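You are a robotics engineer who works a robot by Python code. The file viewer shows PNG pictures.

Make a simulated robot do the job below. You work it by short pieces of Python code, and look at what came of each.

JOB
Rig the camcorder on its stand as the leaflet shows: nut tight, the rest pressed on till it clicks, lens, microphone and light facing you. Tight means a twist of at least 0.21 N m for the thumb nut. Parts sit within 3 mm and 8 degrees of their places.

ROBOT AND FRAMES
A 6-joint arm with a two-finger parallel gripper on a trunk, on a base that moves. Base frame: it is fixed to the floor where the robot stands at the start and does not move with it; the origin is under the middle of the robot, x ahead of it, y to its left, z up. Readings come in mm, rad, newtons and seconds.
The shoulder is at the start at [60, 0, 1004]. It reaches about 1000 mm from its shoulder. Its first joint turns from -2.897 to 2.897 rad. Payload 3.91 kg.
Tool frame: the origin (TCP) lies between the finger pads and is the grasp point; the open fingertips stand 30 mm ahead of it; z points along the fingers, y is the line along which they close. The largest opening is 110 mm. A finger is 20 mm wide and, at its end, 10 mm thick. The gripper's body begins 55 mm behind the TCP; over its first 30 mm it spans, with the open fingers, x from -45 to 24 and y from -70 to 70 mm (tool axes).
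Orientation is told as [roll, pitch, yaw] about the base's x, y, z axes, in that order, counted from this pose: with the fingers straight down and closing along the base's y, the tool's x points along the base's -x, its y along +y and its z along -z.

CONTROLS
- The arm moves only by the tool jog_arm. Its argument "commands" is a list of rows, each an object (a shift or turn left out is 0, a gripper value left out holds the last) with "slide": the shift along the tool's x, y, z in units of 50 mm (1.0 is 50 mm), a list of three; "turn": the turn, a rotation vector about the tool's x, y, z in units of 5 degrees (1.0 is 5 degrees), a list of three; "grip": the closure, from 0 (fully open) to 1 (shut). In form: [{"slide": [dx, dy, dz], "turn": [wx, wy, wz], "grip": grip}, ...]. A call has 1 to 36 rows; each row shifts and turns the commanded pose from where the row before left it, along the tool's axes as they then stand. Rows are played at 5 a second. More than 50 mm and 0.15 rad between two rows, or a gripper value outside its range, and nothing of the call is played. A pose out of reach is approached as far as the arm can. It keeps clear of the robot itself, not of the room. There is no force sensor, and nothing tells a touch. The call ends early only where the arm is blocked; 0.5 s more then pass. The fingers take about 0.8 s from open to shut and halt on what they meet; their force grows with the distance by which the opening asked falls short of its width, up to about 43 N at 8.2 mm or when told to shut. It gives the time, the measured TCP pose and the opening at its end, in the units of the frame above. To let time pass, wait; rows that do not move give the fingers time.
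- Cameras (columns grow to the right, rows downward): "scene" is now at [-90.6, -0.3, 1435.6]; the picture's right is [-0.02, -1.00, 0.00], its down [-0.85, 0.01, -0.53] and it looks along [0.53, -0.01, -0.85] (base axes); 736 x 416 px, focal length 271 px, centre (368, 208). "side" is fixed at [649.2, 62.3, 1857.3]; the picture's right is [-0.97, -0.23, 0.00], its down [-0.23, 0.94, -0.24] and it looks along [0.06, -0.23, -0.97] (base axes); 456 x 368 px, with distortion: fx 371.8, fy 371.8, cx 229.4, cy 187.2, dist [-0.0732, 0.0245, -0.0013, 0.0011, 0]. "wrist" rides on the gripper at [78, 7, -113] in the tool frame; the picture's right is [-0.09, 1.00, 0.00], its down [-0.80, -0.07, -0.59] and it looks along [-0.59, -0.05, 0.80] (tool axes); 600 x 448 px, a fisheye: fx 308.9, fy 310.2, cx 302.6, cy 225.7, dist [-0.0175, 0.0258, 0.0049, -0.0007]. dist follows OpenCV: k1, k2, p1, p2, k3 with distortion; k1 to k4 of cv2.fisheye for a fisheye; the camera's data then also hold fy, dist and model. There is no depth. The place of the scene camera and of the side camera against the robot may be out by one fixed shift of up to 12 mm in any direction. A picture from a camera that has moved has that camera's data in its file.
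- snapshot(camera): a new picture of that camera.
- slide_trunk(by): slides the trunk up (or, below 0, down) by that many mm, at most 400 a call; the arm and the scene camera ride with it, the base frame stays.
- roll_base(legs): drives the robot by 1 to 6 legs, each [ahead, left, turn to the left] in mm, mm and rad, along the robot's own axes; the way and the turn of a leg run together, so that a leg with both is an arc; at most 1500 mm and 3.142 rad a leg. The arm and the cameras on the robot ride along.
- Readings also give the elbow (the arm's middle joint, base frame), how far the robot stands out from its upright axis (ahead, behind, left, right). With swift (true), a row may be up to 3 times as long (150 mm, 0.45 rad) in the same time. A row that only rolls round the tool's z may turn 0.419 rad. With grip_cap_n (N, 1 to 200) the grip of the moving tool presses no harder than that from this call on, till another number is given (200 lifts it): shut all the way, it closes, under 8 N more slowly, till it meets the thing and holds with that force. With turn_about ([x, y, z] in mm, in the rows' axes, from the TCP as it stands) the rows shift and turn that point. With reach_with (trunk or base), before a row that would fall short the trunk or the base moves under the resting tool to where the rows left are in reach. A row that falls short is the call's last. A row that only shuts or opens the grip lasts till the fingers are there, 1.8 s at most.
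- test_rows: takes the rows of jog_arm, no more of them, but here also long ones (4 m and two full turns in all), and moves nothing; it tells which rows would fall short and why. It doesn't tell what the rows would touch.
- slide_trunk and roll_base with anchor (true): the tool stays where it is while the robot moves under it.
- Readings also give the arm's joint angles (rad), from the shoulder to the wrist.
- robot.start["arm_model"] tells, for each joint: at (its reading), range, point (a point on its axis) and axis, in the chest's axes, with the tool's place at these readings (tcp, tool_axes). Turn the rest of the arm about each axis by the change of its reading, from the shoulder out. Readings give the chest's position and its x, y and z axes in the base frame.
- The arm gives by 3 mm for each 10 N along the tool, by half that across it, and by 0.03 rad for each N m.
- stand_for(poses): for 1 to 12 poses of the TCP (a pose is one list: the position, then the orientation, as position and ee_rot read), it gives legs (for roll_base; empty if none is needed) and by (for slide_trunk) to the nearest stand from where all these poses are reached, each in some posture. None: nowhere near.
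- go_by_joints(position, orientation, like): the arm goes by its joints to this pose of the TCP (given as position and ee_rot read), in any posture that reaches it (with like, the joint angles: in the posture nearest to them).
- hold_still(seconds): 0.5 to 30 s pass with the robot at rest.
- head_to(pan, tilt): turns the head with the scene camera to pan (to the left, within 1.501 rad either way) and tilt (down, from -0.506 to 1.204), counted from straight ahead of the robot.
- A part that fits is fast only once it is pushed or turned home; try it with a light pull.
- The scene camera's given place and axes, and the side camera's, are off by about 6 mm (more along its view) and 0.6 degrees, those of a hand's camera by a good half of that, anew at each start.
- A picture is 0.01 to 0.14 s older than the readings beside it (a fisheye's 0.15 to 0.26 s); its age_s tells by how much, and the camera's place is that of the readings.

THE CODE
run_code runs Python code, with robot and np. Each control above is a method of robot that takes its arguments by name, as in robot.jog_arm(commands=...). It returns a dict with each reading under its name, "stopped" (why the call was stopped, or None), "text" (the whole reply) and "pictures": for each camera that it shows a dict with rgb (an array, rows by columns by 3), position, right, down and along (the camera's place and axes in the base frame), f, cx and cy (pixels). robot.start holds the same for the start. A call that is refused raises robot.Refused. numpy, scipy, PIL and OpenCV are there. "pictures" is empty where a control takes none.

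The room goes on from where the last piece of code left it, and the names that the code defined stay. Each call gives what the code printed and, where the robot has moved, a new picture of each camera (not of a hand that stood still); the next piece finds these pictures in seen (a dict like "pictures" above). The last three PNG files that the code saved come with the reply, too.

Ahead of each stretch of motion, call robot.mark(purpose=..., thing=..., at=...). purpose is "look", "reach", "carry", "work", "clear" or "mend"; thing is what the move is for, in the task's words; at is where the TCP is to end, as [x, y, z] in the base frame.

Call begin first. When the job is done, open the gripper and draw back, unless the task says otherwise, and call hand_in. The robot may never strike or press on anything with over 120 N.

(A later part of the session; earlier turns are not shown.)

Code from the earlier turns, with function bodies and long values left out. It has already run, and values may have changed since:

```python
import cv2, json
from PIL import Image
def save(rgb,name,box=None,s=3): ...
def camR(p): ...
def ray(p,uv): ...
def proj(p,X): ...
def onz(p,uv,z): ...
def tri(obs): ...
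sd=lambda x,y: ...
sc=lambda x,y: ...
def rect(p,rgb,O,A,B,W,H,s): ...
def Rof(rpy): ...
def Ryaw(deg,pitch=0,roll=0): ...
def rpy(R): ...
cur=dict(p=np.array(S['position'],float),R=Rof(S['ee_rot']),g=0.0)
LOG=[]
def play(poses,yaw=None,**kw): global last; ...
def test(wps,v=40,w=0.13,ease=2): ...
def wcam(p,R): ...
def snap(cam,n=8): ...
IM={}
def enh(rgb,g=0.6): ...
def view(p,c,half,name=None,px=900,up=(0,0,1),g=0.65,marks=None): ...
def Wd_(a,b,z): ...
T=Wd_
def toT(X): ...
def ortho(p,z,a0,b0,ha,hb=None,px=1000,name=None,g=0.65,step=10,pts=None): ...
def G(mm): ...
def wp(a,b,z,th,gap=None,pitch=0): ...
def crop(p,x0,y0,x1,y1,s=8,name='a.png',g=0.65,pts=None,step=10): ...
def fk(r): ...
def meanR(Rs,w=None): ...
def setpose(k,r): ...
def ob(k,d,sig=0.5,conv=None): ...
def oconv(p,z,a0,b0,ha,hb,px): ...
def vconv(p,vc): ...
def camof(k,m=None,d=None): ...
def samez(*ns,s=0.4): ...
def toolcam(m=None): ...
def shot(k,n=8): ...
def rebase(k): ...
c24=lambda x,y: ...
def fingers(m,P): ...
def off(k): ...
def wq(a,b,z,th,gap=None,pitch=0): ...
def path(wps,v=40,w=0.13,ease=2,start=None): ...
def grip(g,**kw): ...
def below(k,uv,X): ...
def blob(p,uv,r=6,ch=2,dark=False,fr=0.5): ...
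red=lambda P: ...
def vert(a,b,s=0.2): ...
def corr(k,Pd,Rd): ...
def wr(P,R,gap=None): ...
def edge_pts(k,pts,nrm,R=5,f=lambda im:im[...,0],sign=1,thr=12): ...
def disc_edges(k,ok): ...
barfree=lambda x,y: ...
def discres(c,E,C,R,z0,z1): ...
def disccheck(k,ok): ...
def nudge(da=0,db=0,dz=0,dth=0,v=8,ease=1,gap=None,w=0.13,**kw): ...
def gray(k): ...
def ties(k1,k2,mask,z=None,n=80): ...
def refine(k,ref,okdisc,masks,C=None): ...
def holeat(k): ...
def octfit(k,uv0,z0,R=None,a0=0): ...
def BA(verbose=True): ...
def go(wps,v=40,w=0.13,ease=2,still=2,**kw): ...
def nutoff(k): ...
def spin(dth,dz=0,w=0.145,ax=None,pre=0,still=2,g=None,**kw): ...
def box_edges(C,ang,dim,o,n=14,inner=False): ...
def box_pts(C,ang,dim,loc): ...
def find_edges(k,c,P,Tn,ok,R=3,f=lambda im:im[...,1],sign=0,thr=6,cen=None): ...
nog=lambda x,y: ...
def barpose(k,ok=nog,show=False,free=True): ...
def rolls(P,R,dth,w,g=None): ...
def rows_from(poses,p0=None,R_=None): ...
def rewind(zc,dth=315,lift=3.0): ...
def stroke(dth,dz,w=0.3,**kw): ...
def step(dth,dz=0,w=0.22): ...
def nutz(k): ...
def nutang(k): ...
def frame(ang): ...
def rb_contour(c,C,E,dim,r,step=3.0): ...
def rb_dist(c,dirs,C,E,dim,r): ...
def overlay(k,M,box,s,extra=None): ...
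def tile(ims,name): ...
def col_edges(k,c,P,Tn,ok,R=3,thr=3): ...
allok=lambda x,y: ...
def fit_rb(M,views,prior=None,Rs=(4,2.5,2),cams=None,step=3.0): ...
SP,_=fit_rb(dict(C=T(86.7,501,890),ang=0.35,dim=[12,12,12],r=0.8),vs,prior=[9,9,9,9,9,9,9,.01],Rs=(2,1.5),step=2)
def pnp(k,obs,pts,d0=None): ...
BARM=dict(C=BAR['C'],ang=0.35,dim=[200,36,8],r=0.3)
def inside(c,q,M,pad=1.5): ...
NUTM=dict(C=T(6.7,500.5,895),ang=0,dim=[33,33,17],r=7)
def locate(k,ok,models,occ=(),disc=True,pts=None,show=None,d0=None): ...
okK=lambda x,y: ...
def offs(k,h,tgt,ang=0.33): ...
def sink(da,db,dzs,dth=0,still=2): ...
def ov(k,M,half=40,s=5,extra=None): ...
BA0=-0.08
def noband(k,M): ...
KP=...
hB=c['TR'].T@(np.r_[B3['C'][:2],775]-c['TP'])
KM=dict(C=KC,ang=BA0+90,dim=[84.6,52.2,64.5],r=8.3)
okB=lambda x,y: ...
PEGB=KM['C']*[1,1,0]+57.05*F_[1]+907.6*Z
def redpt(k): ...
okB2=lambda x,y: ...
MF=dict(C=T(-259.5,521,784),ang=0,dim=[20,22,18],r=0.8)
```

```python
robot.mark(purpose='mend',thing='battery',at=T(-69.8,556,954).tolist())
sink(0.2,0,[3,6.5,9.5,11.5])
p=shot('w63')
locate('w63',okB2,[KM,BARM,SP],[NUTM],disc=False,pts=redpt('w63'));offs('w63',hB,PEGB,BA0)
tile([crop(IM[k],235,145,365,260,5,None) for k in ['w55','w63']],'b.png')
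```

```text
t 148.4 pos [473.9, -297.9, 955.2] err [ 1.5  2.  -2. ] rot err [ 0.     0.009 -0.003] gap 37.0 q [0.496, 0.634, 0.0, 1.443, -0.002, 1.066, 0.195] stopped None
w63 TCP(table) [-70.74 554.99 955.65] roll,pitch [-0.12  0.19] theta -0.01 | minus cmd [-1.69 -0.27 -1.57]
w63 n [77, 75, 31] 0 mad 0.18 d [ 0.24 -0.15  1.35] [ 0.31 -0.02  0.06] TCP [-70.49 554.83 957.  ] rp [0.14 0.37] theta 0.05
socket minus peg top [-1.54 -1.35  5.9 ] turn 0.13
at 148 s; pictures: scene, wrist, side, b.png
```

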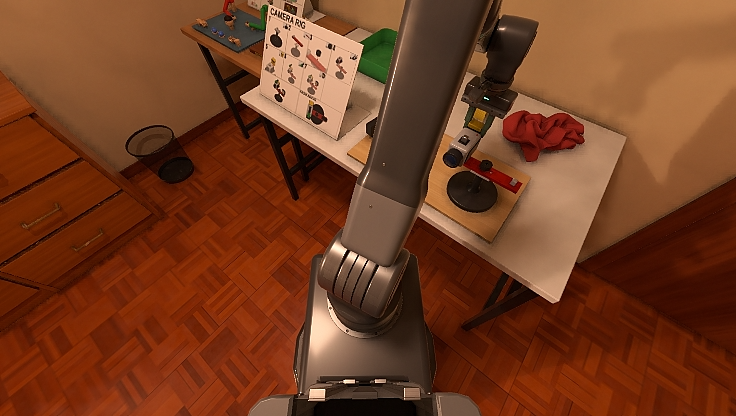

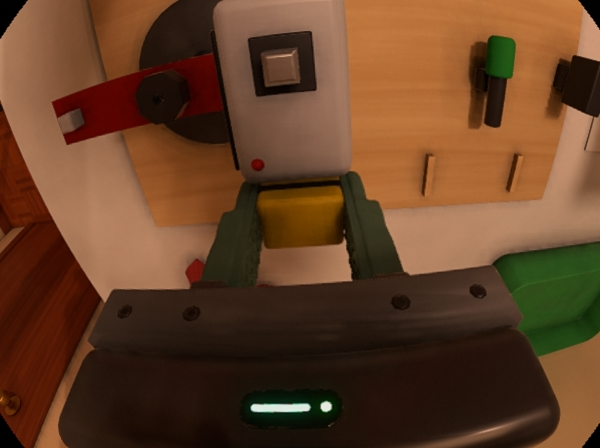

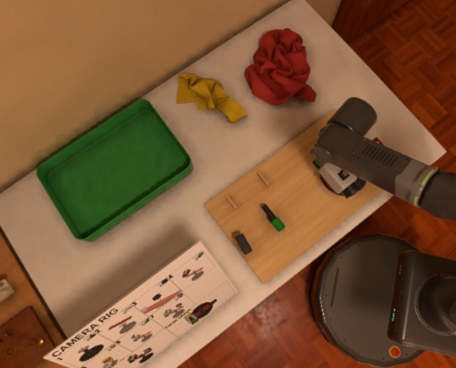

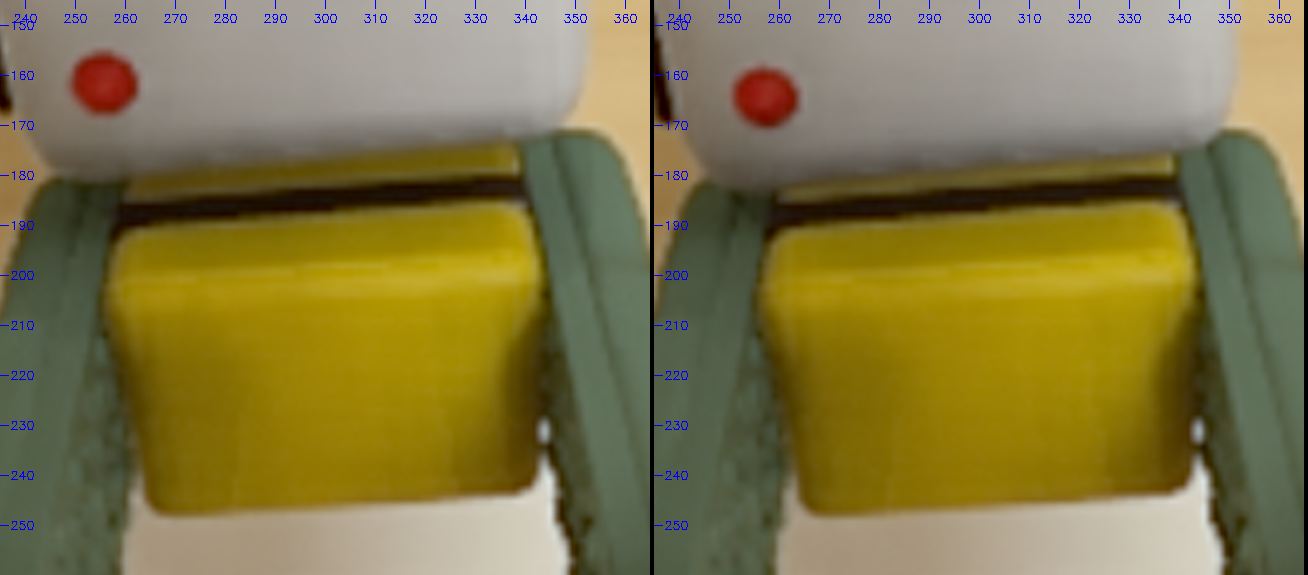

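```python
robot.mark(purpose='carry',thing='battery onto its peg',at=list(map(float,cur['p']+T(0.5,1.0,-10))))
p0=cur['p'].copy();R=cur['R']
play([(p0+T(*d),R,None) for d in [(0.45,0.9,-1),(0.5,1.0,-3),(0.5,1.0,-5),(0.5,1.0,-7),(0.5,1.0,-8.5),(0.5,1.0,-8.5),(0.5,1.0,-8.5)]],cur['yaw'])
shot('w64');locate('w64',okB2,[KM,BARM,SP],[NUTM],disc=False,pts=redpt('w64'));offs('w64',hB,PEGB,BA0)
```

```text
t 149.9 pos [474.0, -300.0, 947.6] err [ 1.2  0.9 -1.1] rot err [ 0.002  0.005 -0.003] gap 37.0 q [0.499, 0.648, 0.0, 1.447, 0.0, 1.051, 0.19] stopped None
w64 TCP(table) [-70.19 556.08 947.48] roll,pitch [0.03 0.25] theta 0.02 | minus cmd [-1.64 -0.18 -1.24]
w64 n [77, 77, 32] 0 mad 0.12 d [ 0.3  -0.07  1.62] [0.14 0.01 0.04] TCP [-69.88 556.01 949.11] rp [0.13 0.35] theta 0.06
socket minus peg top [-0.92 -0.17 -1.99] turn 0.14
at 150 s; pictures: scene, wrist, side
```

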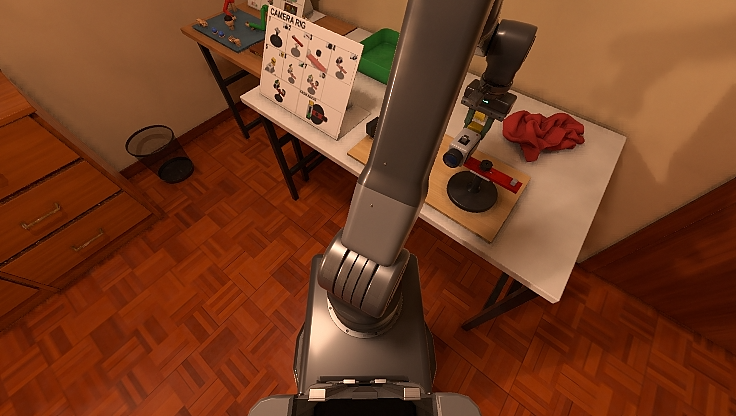

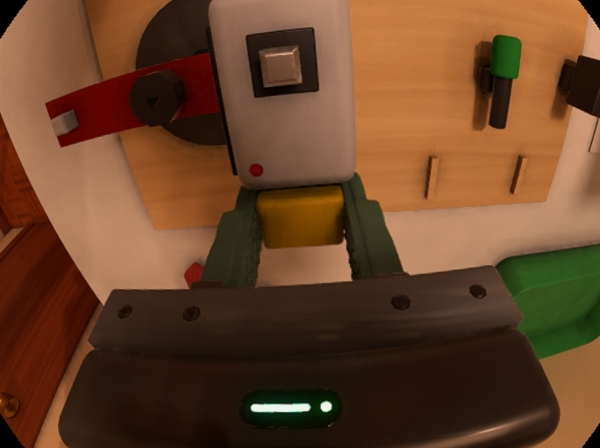

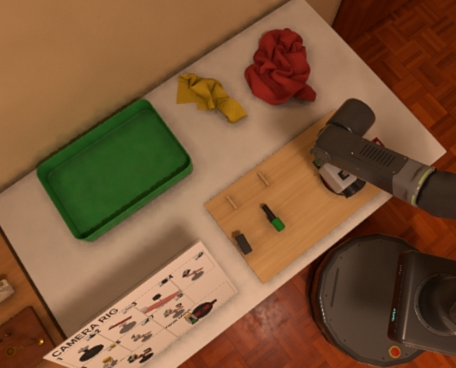

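```python
robot.mark(purpose='work',thing='battery: press on till it clicks',at=[474,-300,938.5])
sink(0,0,[-3,-6,-9,-12,-14.5,-17,-18.5],still=3)
shot('w65');locate('w65',okB2,[KM,BARM,SP],[NUTM],disc=False,pts=redpt('w65'));offs('w65',hB,PEGB,BA0)
```

```text
t 152.0 pos [474.1, -299.0, 939.5] err [1.3 1.9 9.3] rot err [-0.002  0.002 -0.002] gap 37.0 q [0.499, 0.663, 0.0, 1.452, 0.0, 1.025, 0.19] stopped None
w65 TCP(table) [-70.09 556.32 939.43] roll,pitch [ 0.04 -0.12] theta 0.06 | minus cmd [-1.55  0.06  9.21]
w65 n [76, 77, 32] 0 mad 0.19 d [ 0.33 -0.58  1.26] [ 0.27 -0.04  0.05] TCP [-69.77 555.74 940.69] rp [0.28 0.02] theta 0.11
socket minus peg top [ -0.92  -0.19 -10.4 ] turn 0.19
at 152 s; pictures: scene, wrist, side
```

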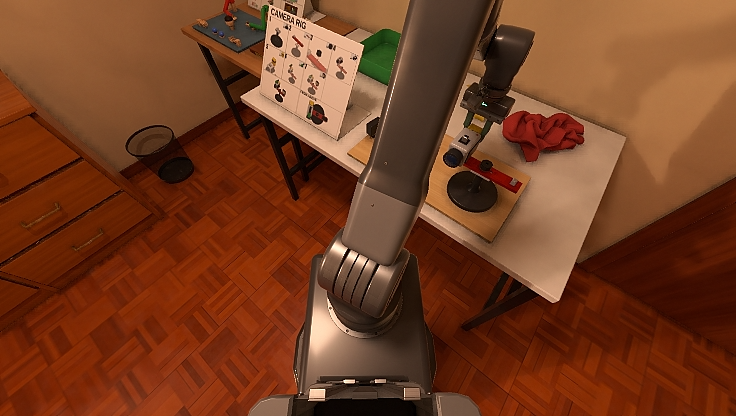

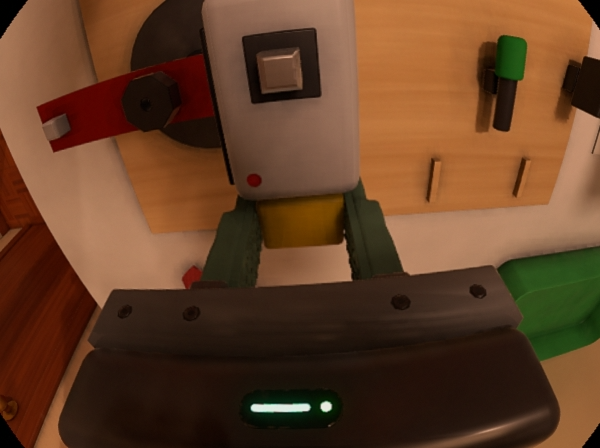

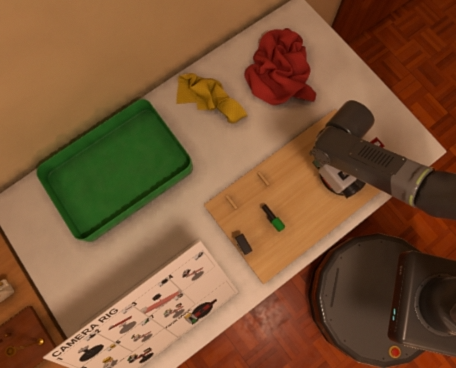

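```python
robot.mark(purpose='work',thing='battery: light pull to check',at=[474,-300,940])
print(cur['p'])
sink(0,0,[4,8,11,13.5,15],still=3)
shot('w66');locate('w66',okB2,[KM,BARM,SP],[NUTM],disc=False,pts=redpt('w66'));offs('w66',hB,PEGB,BA0)
```

```text
[ 472.821 -300.932  930.22 ]
t 153.7 pos [474.5, -301.2, 940.5] err [ 1.7 -0.3 -4.7] rot err [ 0.004  0.002 -0.004] gap 37.0 q [0.501, 0.658, 0.0, 1.454, 0.005, 1.031, 0.187] stopped None
w66 TCP(table) [-69.51 557.11 940.19] roll,pitch [0.24 0.2 ] theta -0.03 | minus cmd [-0.96  0.85 -5.03]
w66 n [77, 78, 33] 0 mad 0.17 d [-0.07 -1.01  1.21] [0.26 0.01 0.09] TCP [-69.58 556.09 941.4 ] rp [0.43 0.36] theta 0.06
socket minus peg top [-0.85 -0.09 -9.7 ] turn 0.14
at 154 s; pictures: scene, wrist, side
```

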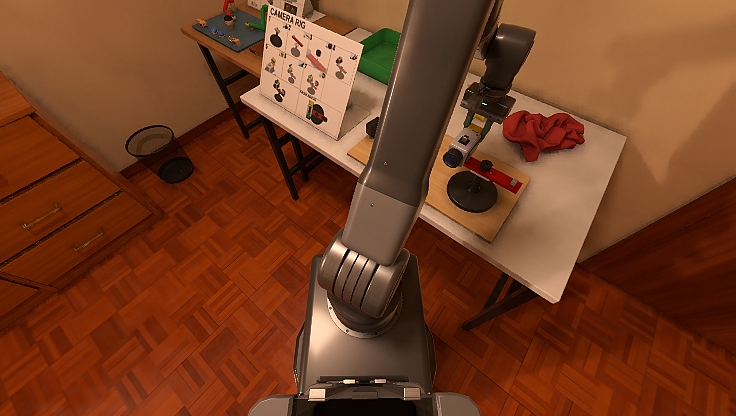

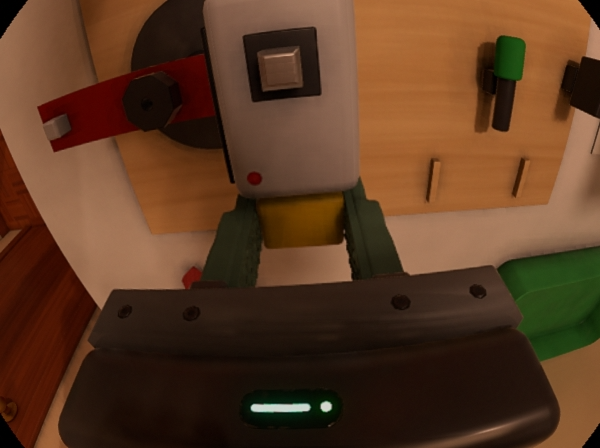

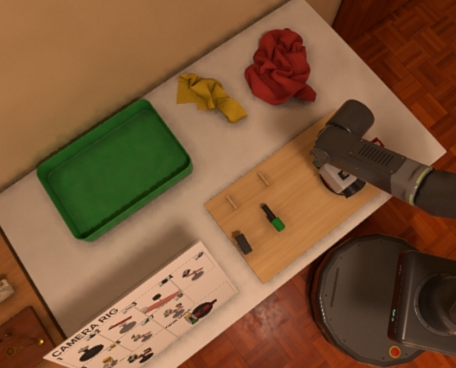

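```python
for p,R,r in LOG[-22:]:
    print(r['time_s'],'cmd',toT(p).round(1),'act',toT(np.array(r['position'])).round(1),'dz',round(r['position'][2]-p[2],1),'gap',r['finger_gap'])
a=crop(IM['w65'],220,150,390,270,5,None);b=crop(IM['w66'],220,150,390,270,5,None)
Image.fromarray(np.vstack([a,b])).save('a.png')
```

```text
119.6 cmd [-126.8  491.5  977. ] act [-126.7  490.8  975.6] dz -1.4 gap 54.8
121.3 cmd [-67.1 501.2 954.7] act [-67.6 501.8 952.4] dz -2.3 gap 54.8
122.8 cmd [-67.5 500.3 945.7] act [-69.5 500.5 944.2] dz -1.5 gap 54.8
124.5 cmd [-67.5 500.3 929.7] act [-68.4 499.7 935.8] dz 6.1 gap 54.8
125.6 cmd [-67.5 500.3 940.2] act [-68.3 499.8 935.8] dz -4.4 gap 54.8
126.3 cmd [-67.5 500.3 941.7] act [-68.2 499.9 936. ] dz -5.7 gap 54.8
127.5 cmd [-67.5 500.3 938.4] act [-69.  501.6 936.8] dz -1.6 gap 71.9
131.2 cmd [-240.2  650.3  868. ] act [-239.2  649.5  866.5] dz -1.5 gap 59.4
133.6 cmd [-242.2  650.1  822. ] act [-242.3  650.3  818.2] dz -3.8 gap 37.0
136.2 cmd [-111.   602.5  990. ] act [-113.8  602.5  989. ] dz -1.0 gap 37.0
138.4 cmd [-67.1 556.6 955.4] act [-72.3 557.9 954.1] dz -1.3 gap 37.0
139.7 cmd [-65.9 555.3 947.4] act [-68.6 556.7 950.9] dz 3.5 gap 37.0
141.4 cmd [-68.  555.3 950.1] act [-69.  556.8 951.1] dz 1.0 gap 37.0
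142.9 cmd [-69.5 555.3 951.4] act [-70.7 557.2 949.4] dz -2.0 gap 37.0
144.0 cmd [-69.2 555.3 944.4] act [-69.5 556.5 944.7] dz 0.3 gap 37.0
145.3 cmd [-69.2 555.3 933.4] act [-70.3 555.4 939. ] dz 5.6 gap 37.0
146.4 cmd [-69.2 555.3 944.1] act [-70.3 556.2 941.1] dz -3.0 gap 37.0
147.1 cmd [-69.2 555.3 945.7] act [-70.6 556.2 943. ] dz -2.7 gap 37.0
148.4 cmd [-69.  555.3 957.2] act [-71.6 555.2 955.2] dz -2.0 gap 37.0
149.9 cmd [-68.5 556.3 948.7] act [-70.  556.6 947.6] dz -1.1 gap 37.0
152.0 cmd [-68.5 556.3 930.2] act [-70.8 556.  939.5] dz 9.3 gap 37.0
153.7 cmd [-68.5 556.3 945.2] act [-69.4 557.7 940.5] dz -4.7 gap 37.0
at 154 s; pictures: a.png
```

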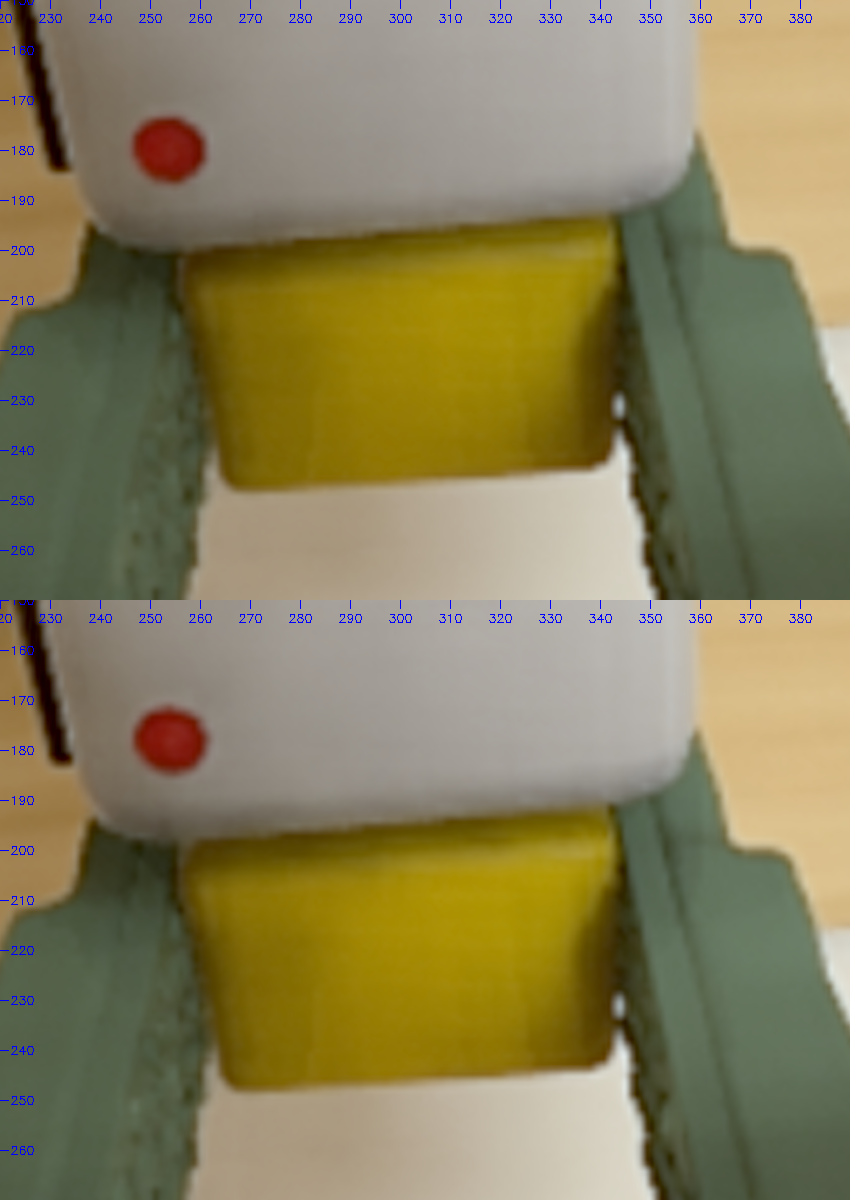

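```python
sink(0,0,[1.6],still=2)
shot('w67');locate('w67',okB2,[KM,BARM,SP],[NUTM],disc=False,pts=redpt('w67'));offs('w67',hB,PEGB,BA0)
```

```text
t 154.4 pos [474.8, -299.3, 942.5] err [ 2.   1.6 -4.3] rot err [ 0.004  0.006 -0.004] gap 37.0 q [0.501, 0.656, 0.0, 1.449, 0.003, 1.04, 0.188] stopped None
w67 TCP(table) [-69.93 557.3  942.4 ] roll,pitch [0.13 0.32] theta -0.05 | minus cmd [-1.38  1.04 -4.42]
w67 n [76, 78, 32] 0 mad 0.15 d [ 0.3  -1.25  0.56] [ 0.31 -0.11  0.18] TCP [-69.63 556.05 942.96] rp [0.44 0.43] theta 0.13
socket minus peg top [-0.91 -0.19 -8.14] turn 0.21
at 154 s; pictures: scene, wrist, side
```

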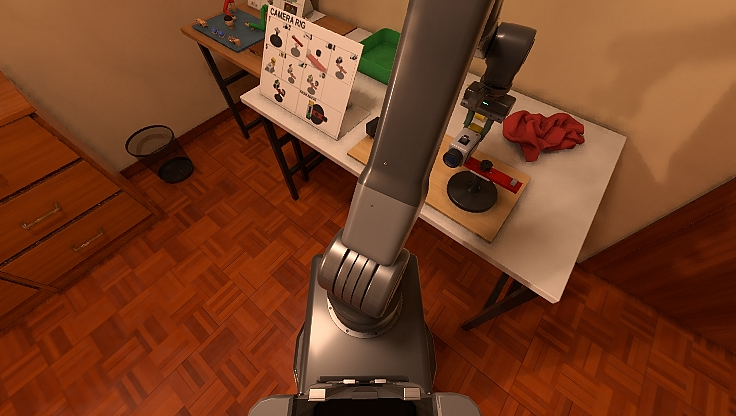

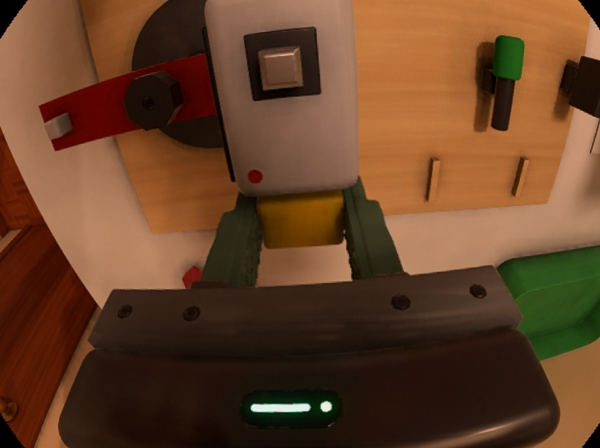

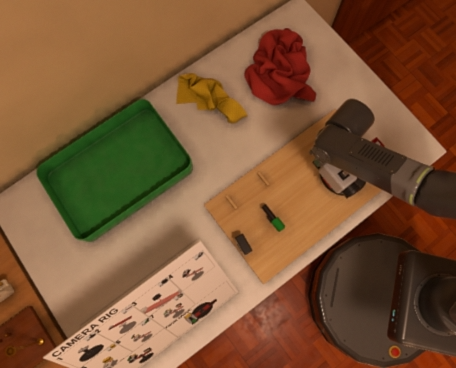

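```python
print([k for k in IM])
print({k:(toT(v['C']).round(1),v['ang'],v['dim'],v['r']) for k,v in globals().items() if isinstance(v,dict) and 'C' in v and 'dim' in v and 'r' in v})
ks=['w%d'%i for i in range(40,64) if 'w%d'%i in IM]
ims=[]
for k in ks:
    im=cv2.resize(enh(IM[k]['rgb'].astype(np.float32),.7).astype(np.uint8),(300,224)).copy();cv2.putText(im,k,(5,20),0,.7,(0,255,255),2);ims.append(im)
while len(ims)%5: ims.append(0*ims[0])
Image.fromarray(np.vstack([np.hstack(ims[i:i+5]) for i in range(0,len(ims),5)])).save('a.png')
```

```text
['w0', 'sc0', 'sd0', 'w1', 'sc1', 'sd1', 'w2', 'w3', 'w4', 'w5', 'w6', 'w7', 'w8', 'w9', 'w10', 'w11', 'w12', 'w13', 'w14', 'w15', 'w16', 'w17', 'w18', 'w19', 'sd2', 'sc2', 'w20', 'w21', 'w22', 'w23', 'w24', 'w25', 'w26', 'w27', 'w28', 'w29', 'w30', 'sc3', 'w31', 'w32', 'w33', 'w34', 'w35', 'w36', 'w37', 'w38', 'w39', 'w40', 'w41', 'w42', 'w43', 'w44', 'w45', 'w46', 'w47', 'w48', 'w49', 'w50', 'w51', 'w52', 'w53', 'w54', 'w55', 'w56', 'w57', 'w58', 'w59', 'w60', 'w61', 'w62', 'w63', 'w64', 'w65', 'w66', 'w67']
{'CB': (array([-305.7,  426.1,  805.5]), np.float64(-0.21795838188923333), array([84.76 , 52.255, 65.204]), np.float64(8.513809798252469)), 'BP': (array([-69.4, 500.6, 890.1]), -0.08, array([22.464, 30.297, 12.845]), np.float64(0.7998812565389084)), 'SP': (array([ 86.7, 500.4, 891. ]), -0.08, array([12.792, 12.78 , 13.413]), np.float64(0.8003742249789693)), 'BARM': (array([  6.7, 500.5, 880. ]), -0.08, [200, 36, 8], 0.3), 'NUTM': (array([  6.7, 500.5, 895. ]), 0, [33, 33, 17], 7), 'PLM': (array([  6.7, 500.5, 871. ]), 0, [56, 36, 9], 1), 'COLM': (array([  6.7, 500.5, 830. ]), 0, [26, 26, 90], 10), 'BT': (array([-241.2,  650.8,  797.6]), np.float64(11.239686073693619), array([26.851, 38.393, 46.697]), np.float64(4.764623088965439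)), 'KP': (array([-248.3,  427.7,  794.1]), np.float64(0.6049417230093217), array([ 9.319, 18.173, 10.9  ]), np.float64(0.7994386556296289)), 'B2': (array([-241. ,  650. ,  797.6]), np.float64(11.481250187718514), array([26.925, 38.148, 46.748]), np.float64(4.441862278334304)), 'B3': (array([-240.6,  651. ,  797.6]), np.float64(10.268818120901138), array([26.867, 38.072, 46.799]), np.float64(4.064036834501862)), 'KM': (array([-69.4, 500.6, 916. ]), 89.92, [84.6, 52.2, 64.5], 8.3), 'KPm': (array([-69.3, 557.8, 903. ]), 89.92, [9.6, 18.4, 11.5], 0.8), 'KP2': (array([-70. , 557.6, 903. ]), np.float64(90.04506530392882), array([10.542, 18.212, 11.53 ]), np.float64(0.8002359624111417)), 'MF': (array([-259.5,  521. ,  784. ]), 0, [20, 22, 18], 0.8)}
at 154 s; pictures: a.png
```

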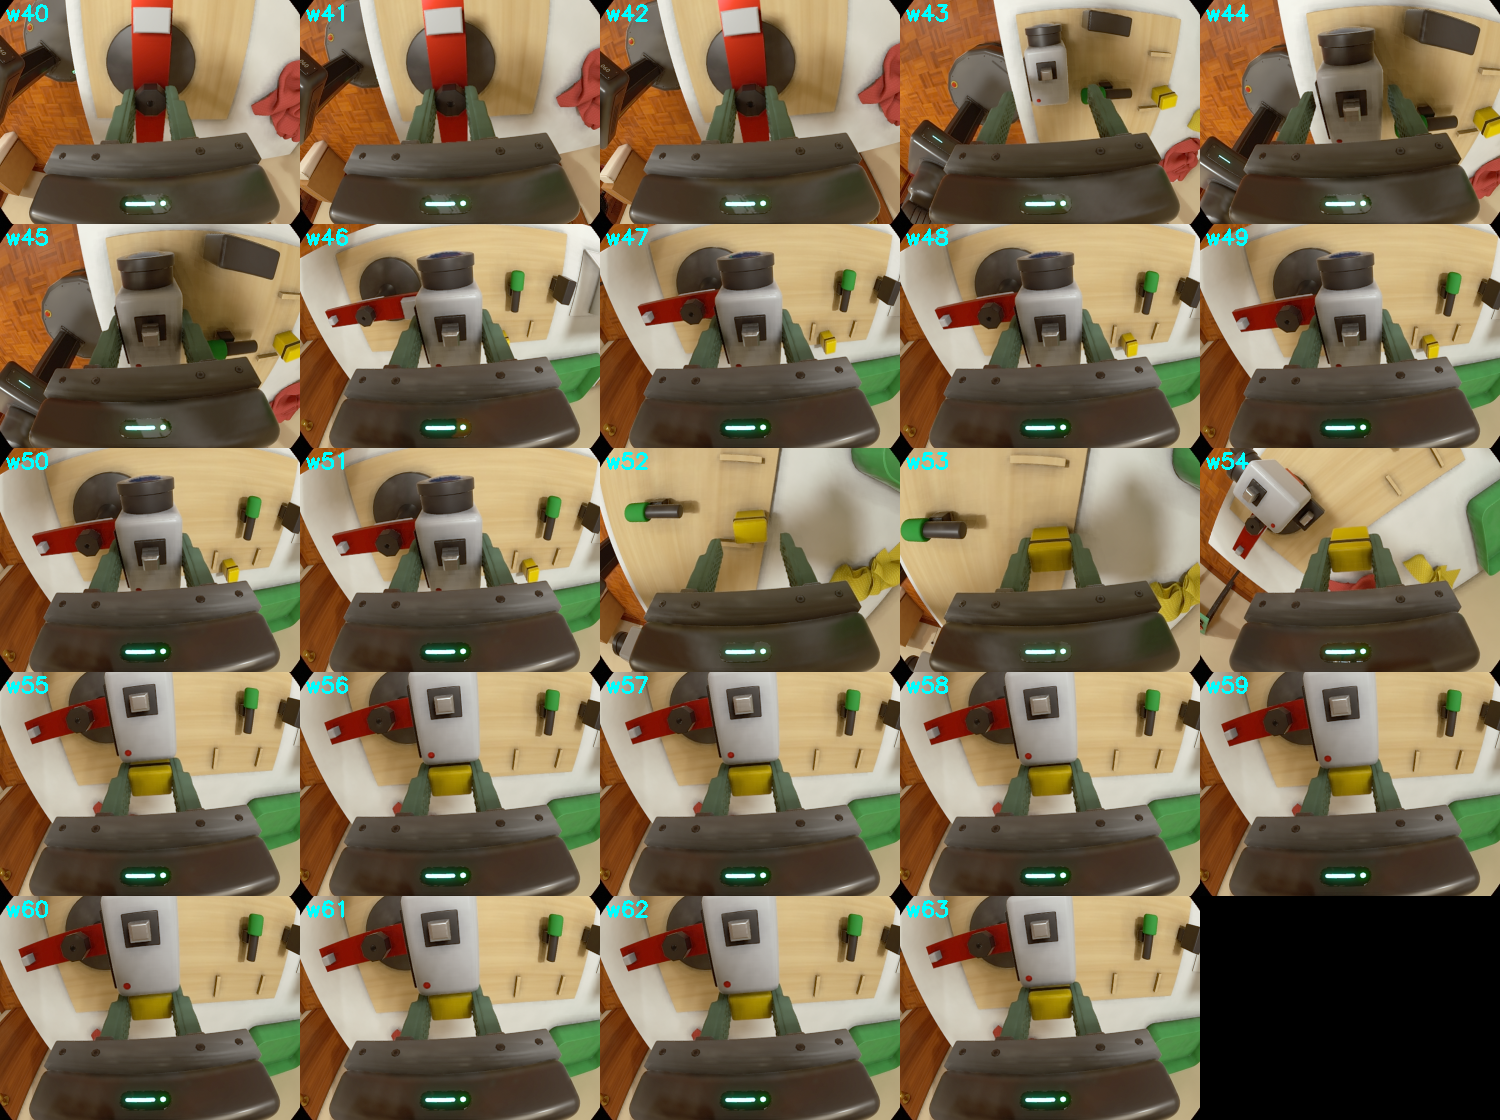

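```python
c=camof('w54');u=proj(c,PEGB);print(u)
ims=[crop(IM['w54'],u[0]-55,u[1]-55,u[0]+55,u[1]+55,6,None,g=.55)]
X=KP['C']
for k in ['w1','w2','w3','w17','w18','w19','w20','w21','w22','w23','w33']:
    cc=camof(k);u=proj(cc,X);print(k,u.round(0),toT(cc['position']).round(0),np.linalg.norm(cc['position']-X).round(0))
Image.fromarray(ims[0]).save('a.png')
ks=['w%d'%i for i in range(0,40)]
ims=[]
for k in ks:
    im=cv2.resize(enh(IM[k]['rgb'].astype(np.float32),.7).astype(np.uint8),(240,179)).copy();cv2.putText(im,k,(5,20),0,.7,(0,255,255),2);ims.append(im)
while len(ims)%7: ims.append(0*ims[0])
Image.fromarray(np.vstack([np.hstack(ims[i:i+7]) for i in range(0,len(ims),7)])).save('b.png')
```

```text
[210.695 143.013]
w1 [-10.  88.] [-640.  244. 1073.] 514.0
w2 [86. 40.] [-217.  602. 1030.] 295.0
w3 [-22.   3.] [-170.  620.  947.] 258.0
w17 [439. 280.] [-98. 555. 948.] 250.0
w18 [452. 307.] [-97. 558. 919.] 236.0
w19 [136. 244.] [  36.  577. 1076.] 427.0
w20 [135. 244.] [  35.  577. 1076.] 427.0
w21 [128. 259.] [  33.  579. 1043.] 405.0
w22 [124. 262.] [  33.  577. 1036.] 400.0
w23 [123. 265.] [  33.  577. 1032.] 398.0
w33 [561. -12.] [ -19.  426. 1028.] 328.0
at 154 s; pictures: a.png, b.png
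```

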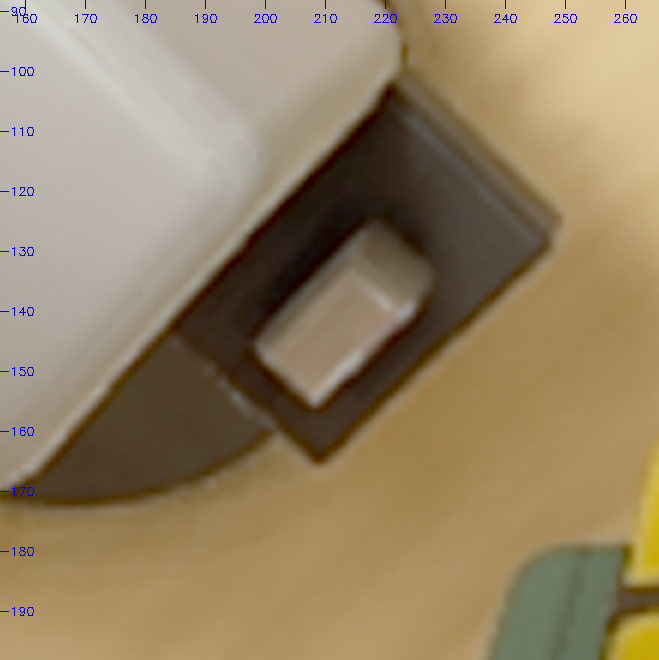

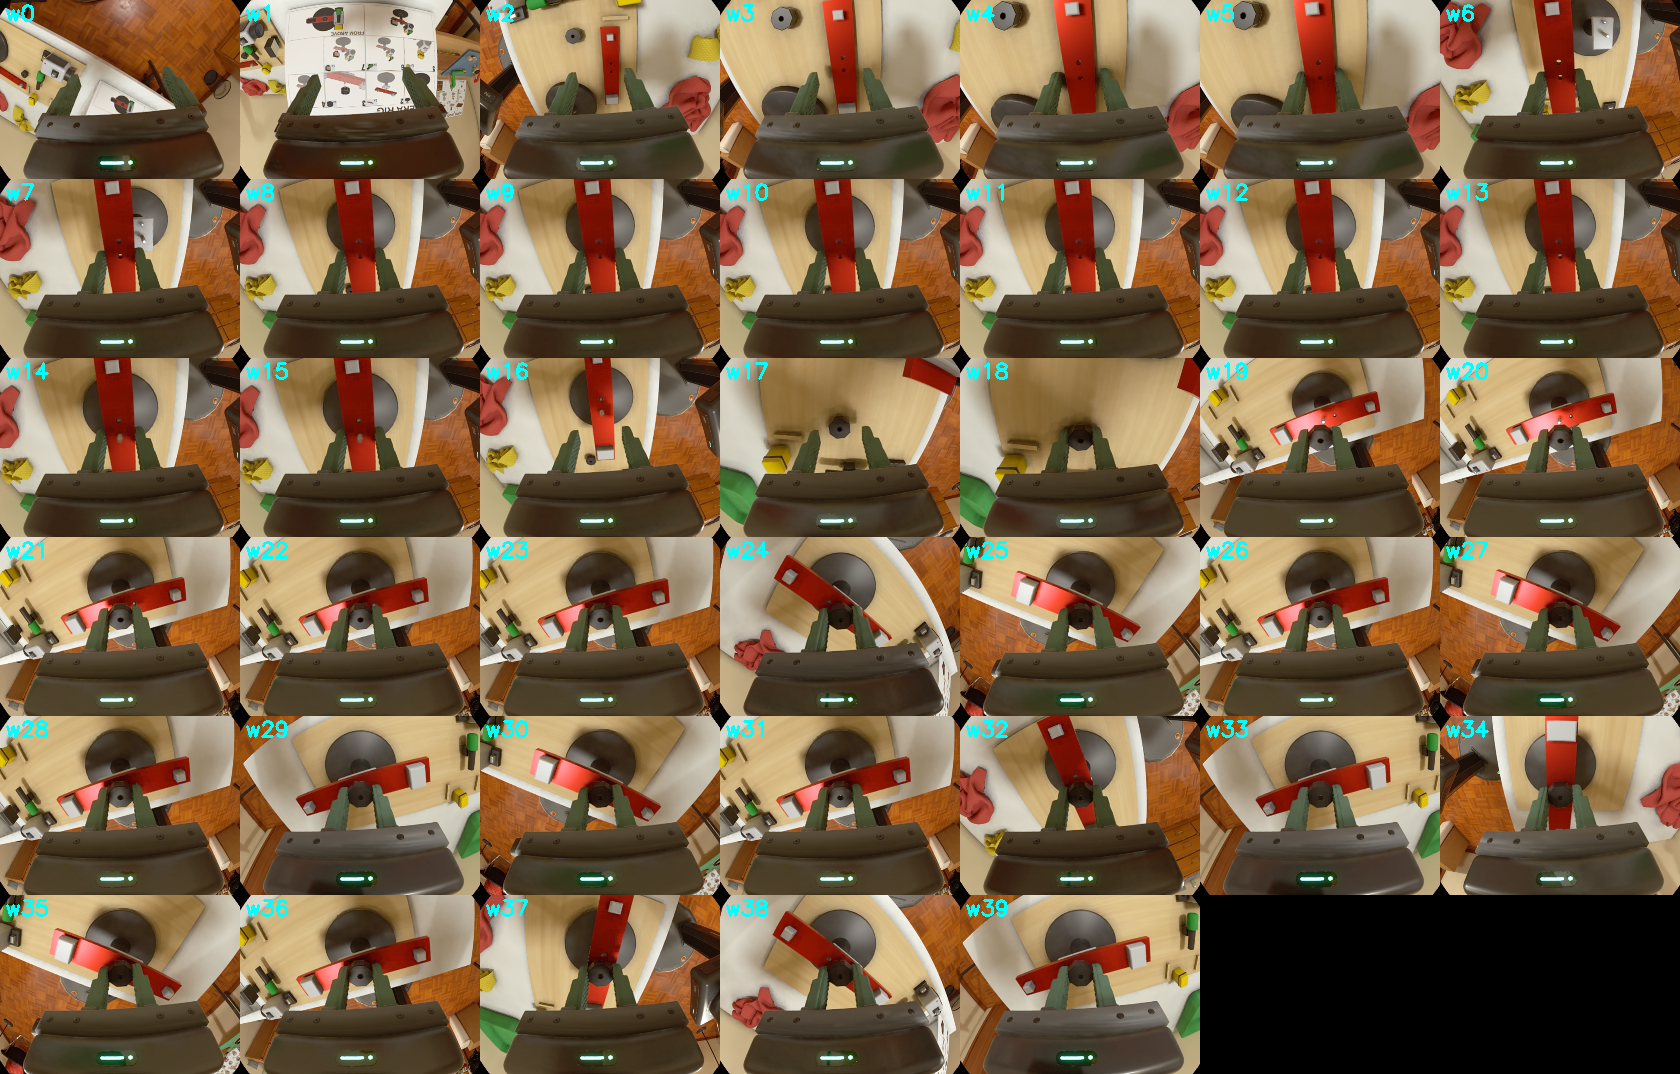

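```python
im=crop(IM['w1'],110,0,510,280,4,None,g=.9)
Image.fromarray(im[::-1,::-1]).save('a.png')
ims=[]
for k in ['w20','w23','w17','w0']:
    cc=camof(k);im,vc=view(cc,KP['C'],45,px=600,g=.55);ims.append(im)
Image.fromarray(np.vstack([np.hstack(ims[:2]),np.hstack(ims[2:])])).save('b.png')
c=camof('w54')
for z in (888,890,892,894,896):
    print(z,[toT(onz(c,np.array(u),z)).round(1) for u in [(247.5,128.5),(209,165),(221,103)]])
```

```text
888 [array([-88.7, 570.4, 888. ]), array([-44.9, 570.7, 888. ]), array([-88.2, 543.1, 888. ])]
890 [array([-89.4, 570.1, 890. ]), array([-46. , 570.5, 890. ]), array([-88.9, 543.1, 890. ])]
892 [array([-90.2, 569.9, 892. ]), array([-47.1, 570.2, 892. ]), array([-89.6, 543.1, 892. ])]
894 [array([-90.9, 569.6, 894. ]), array([-48.3, 569.9, 894. ]), array([-90.3, 543.1, 894. ])]
896 [array([-91.6, 569.3, 896. ]), array([-49.4, 569.7, 896. ]), array([-91. , 543.1, 896. ])]
at 154 s; pictures: a.png, b.png
```

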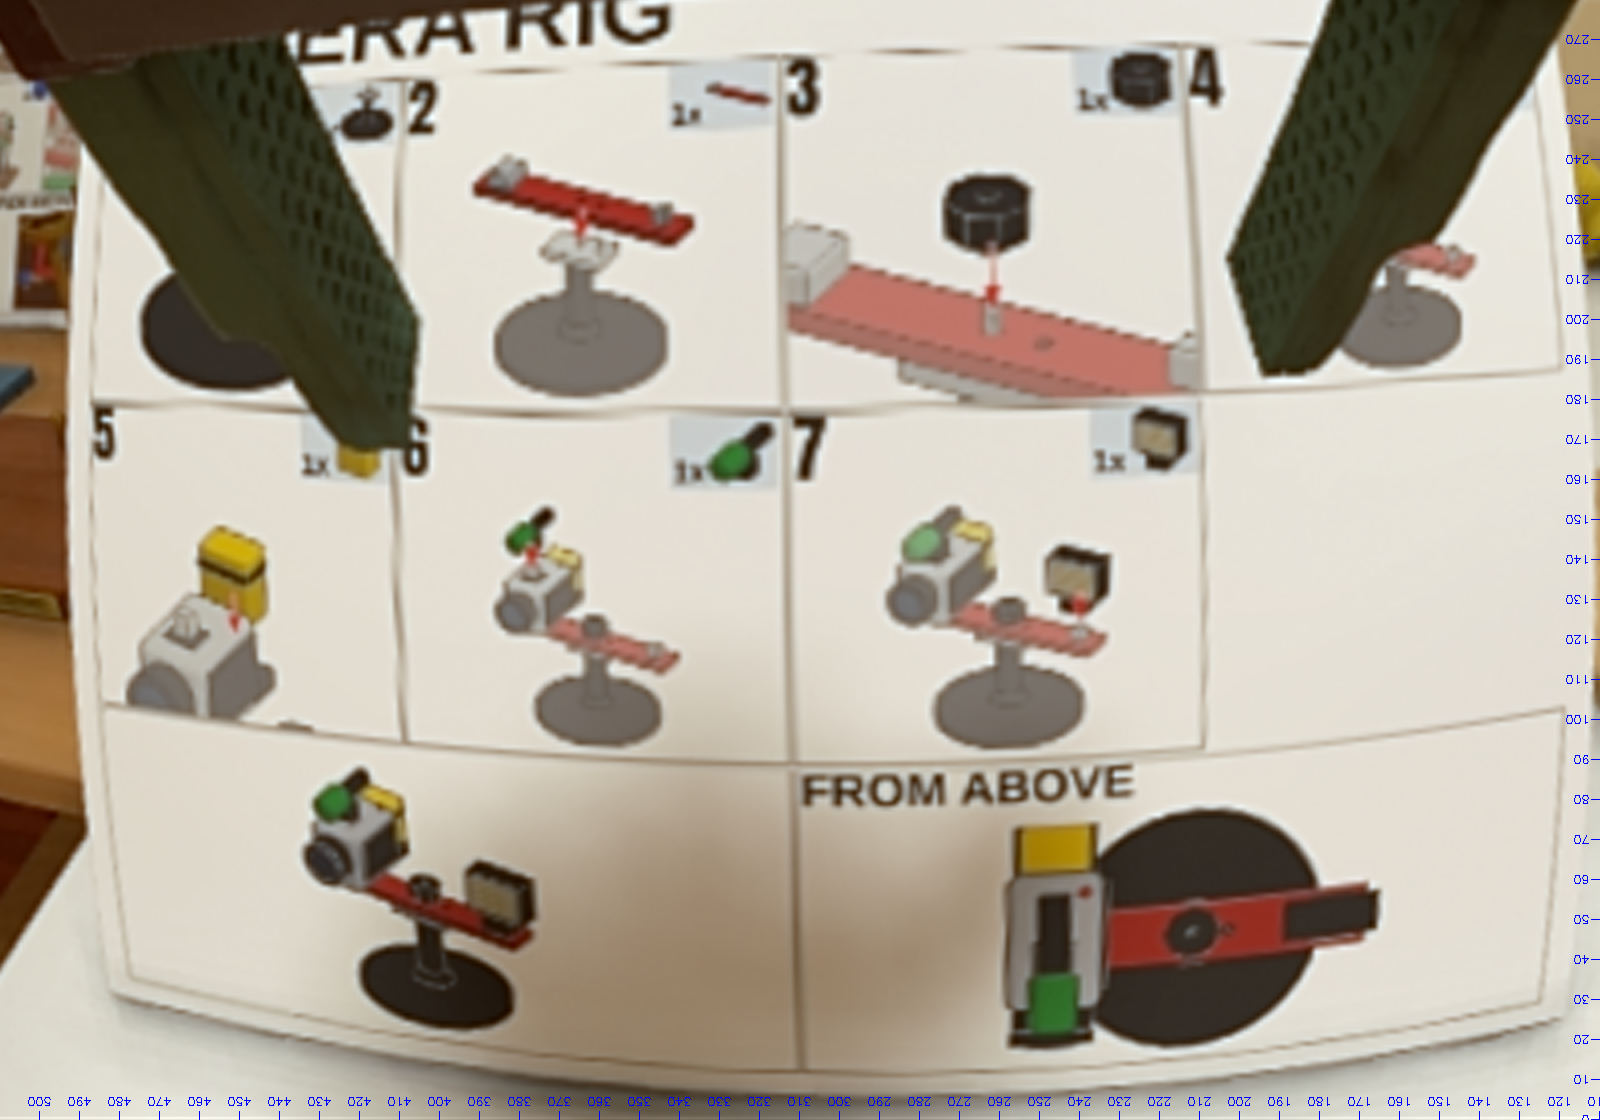

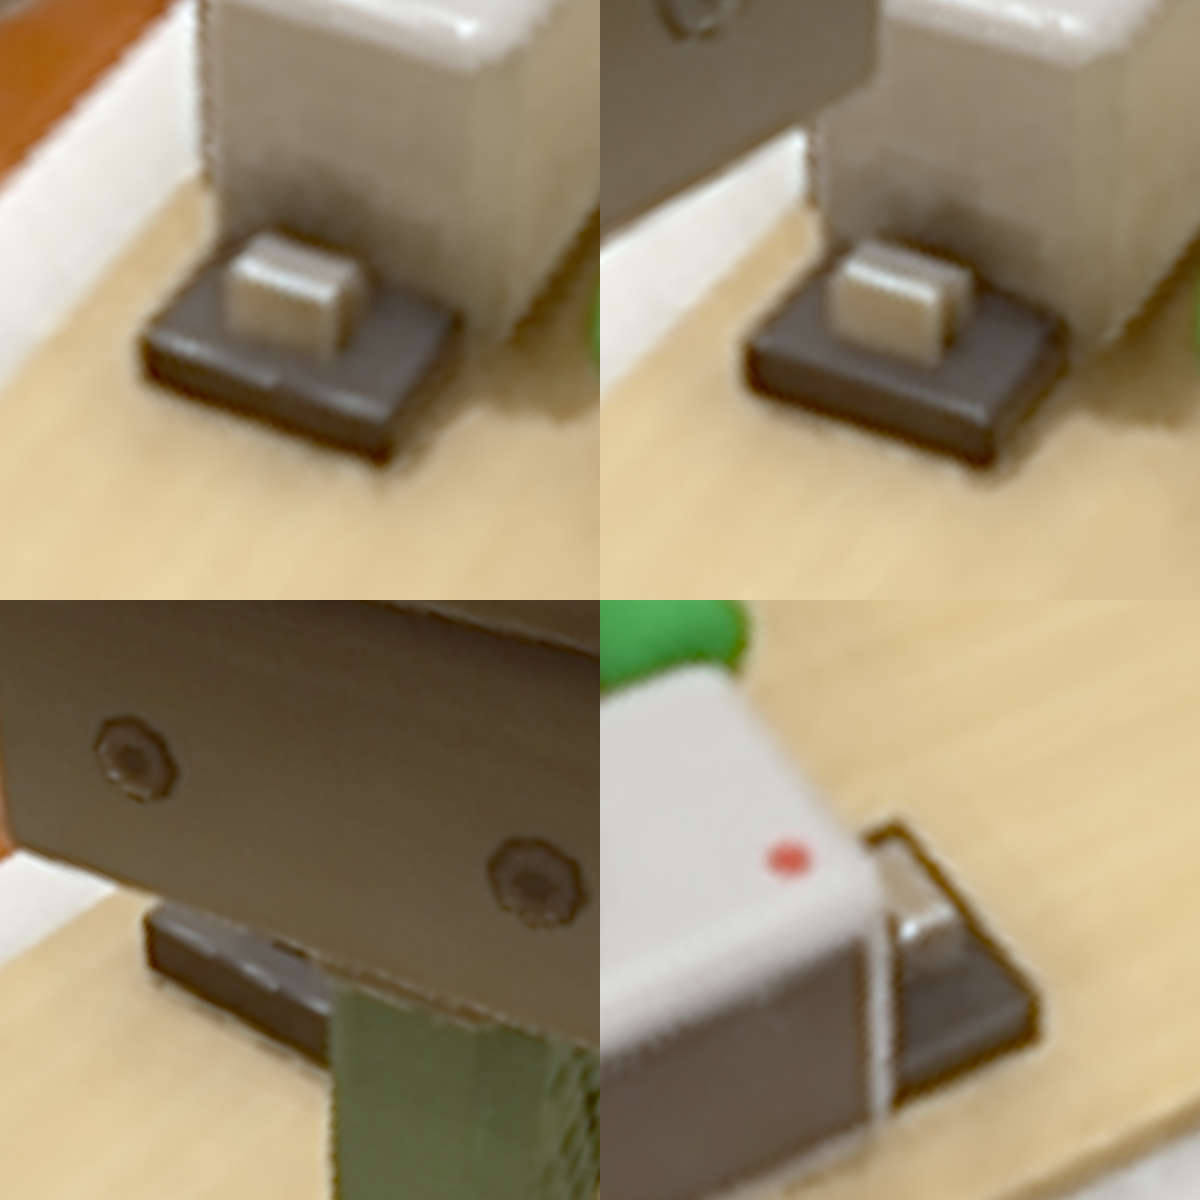

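```python
for i,(p,R,r) in enumerate(LOG[-27:-21]):
    print(r['time_s'],'cmd',toT(p).round(1),'act',toT(np.array(r['position'])).round(1),'dz',round(r['position'][2]-p[2],1),'gap',r['finger_gap'])
def wire(c,C,ang,dim):
    F=frame(ang);h=np.array(dim)/2;out=[]
    F=np.array(F)
    ax=F if abs(np.dot(F[0],T(np.cos(np.radians(ang)),np.sin(np.radians(ang)),0)))>.999 else F.T
    for i in range(3):
        j,k=(i+1)%3,(i+2)%3
        for s in(-1,1):
            for t in(-1,1):
                out.append(proj(c,np.array([C+ax[i]*h[i]*u+ax[j]*h[j]*s+ax[k]*h[k]*t for u in np.linspace(-1,1,8)])))
    return out
def draww(im,lines,x0=0,y0=0,s=1,col=(255,0,255)):
    for L in lines: cv2.polylines(im,[np.round((L-[x0,y0])*s*16).astype(np.int32)],False,col,1,cv2.LINE_AA,4)
    return im
c=camof('w54');box=(175,90,260,175);s=10
im=crop(IM['w54'],*box,s,None,g=.5)
draww(im,wire(c,T(-69.6,555.8,889),0,[42.5,28,10]),box[0],box[1],s)
draww(im,wire(c,T(-69.6,556.4,901),0,[18,10,14]),box[0],box[1],s,(0,255,0))
Image.fromarray(im).save('a.png')
ims=[]
for k in ['w20','w23']:
    cc=camof(k);u=proj(cc,KP['C']);box=(u[0]-28,u[1]-28,u[0]+28,u[1]+28);s=13
    im=crop(IM[k],*box,s,None,g=.5)
    draww(im,wire(cc,T(-249.5,427.2,780),0,[28,42.5,10]),box[0],box[1],s)
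    draww(im,wire(cc,T(-249,427.2,792),0,[10,18,14]),box[0],box[1],s,(0,255,0));ims.append(im)
Image.fromarray(np.hstack(ims)).save('b.png')
```

```text
107.9 cmd [  6.9 500.3 916.2] act [  3.9 499.7 916. ] dz -0.2 gap 29.5
112.1 cmd [-304.8  427.   907. ] act [-305.5  430.7  905.4] dz -1.6 gap 75.7
113.8 cmd [-304.2  422.5  829.5] act [-304.8  423.5  827.7] dz -1.8 gap 75.7
115.4 cmd [-304.2  423.5  829.5] act [-306.   424.8  827.1] dz -2.4 gap 54.8
119.6 cmd [-126.8  491.5  977. ] act [-126.7  490.8  975.6] dz -1.4 gap 54.8
121.3 cmd [-67.1 501.2 954.7] act [-67.6 501.8 952.4] dz -2.3 gap 54.8
at 154 s; pictures: a.png, b.png
```

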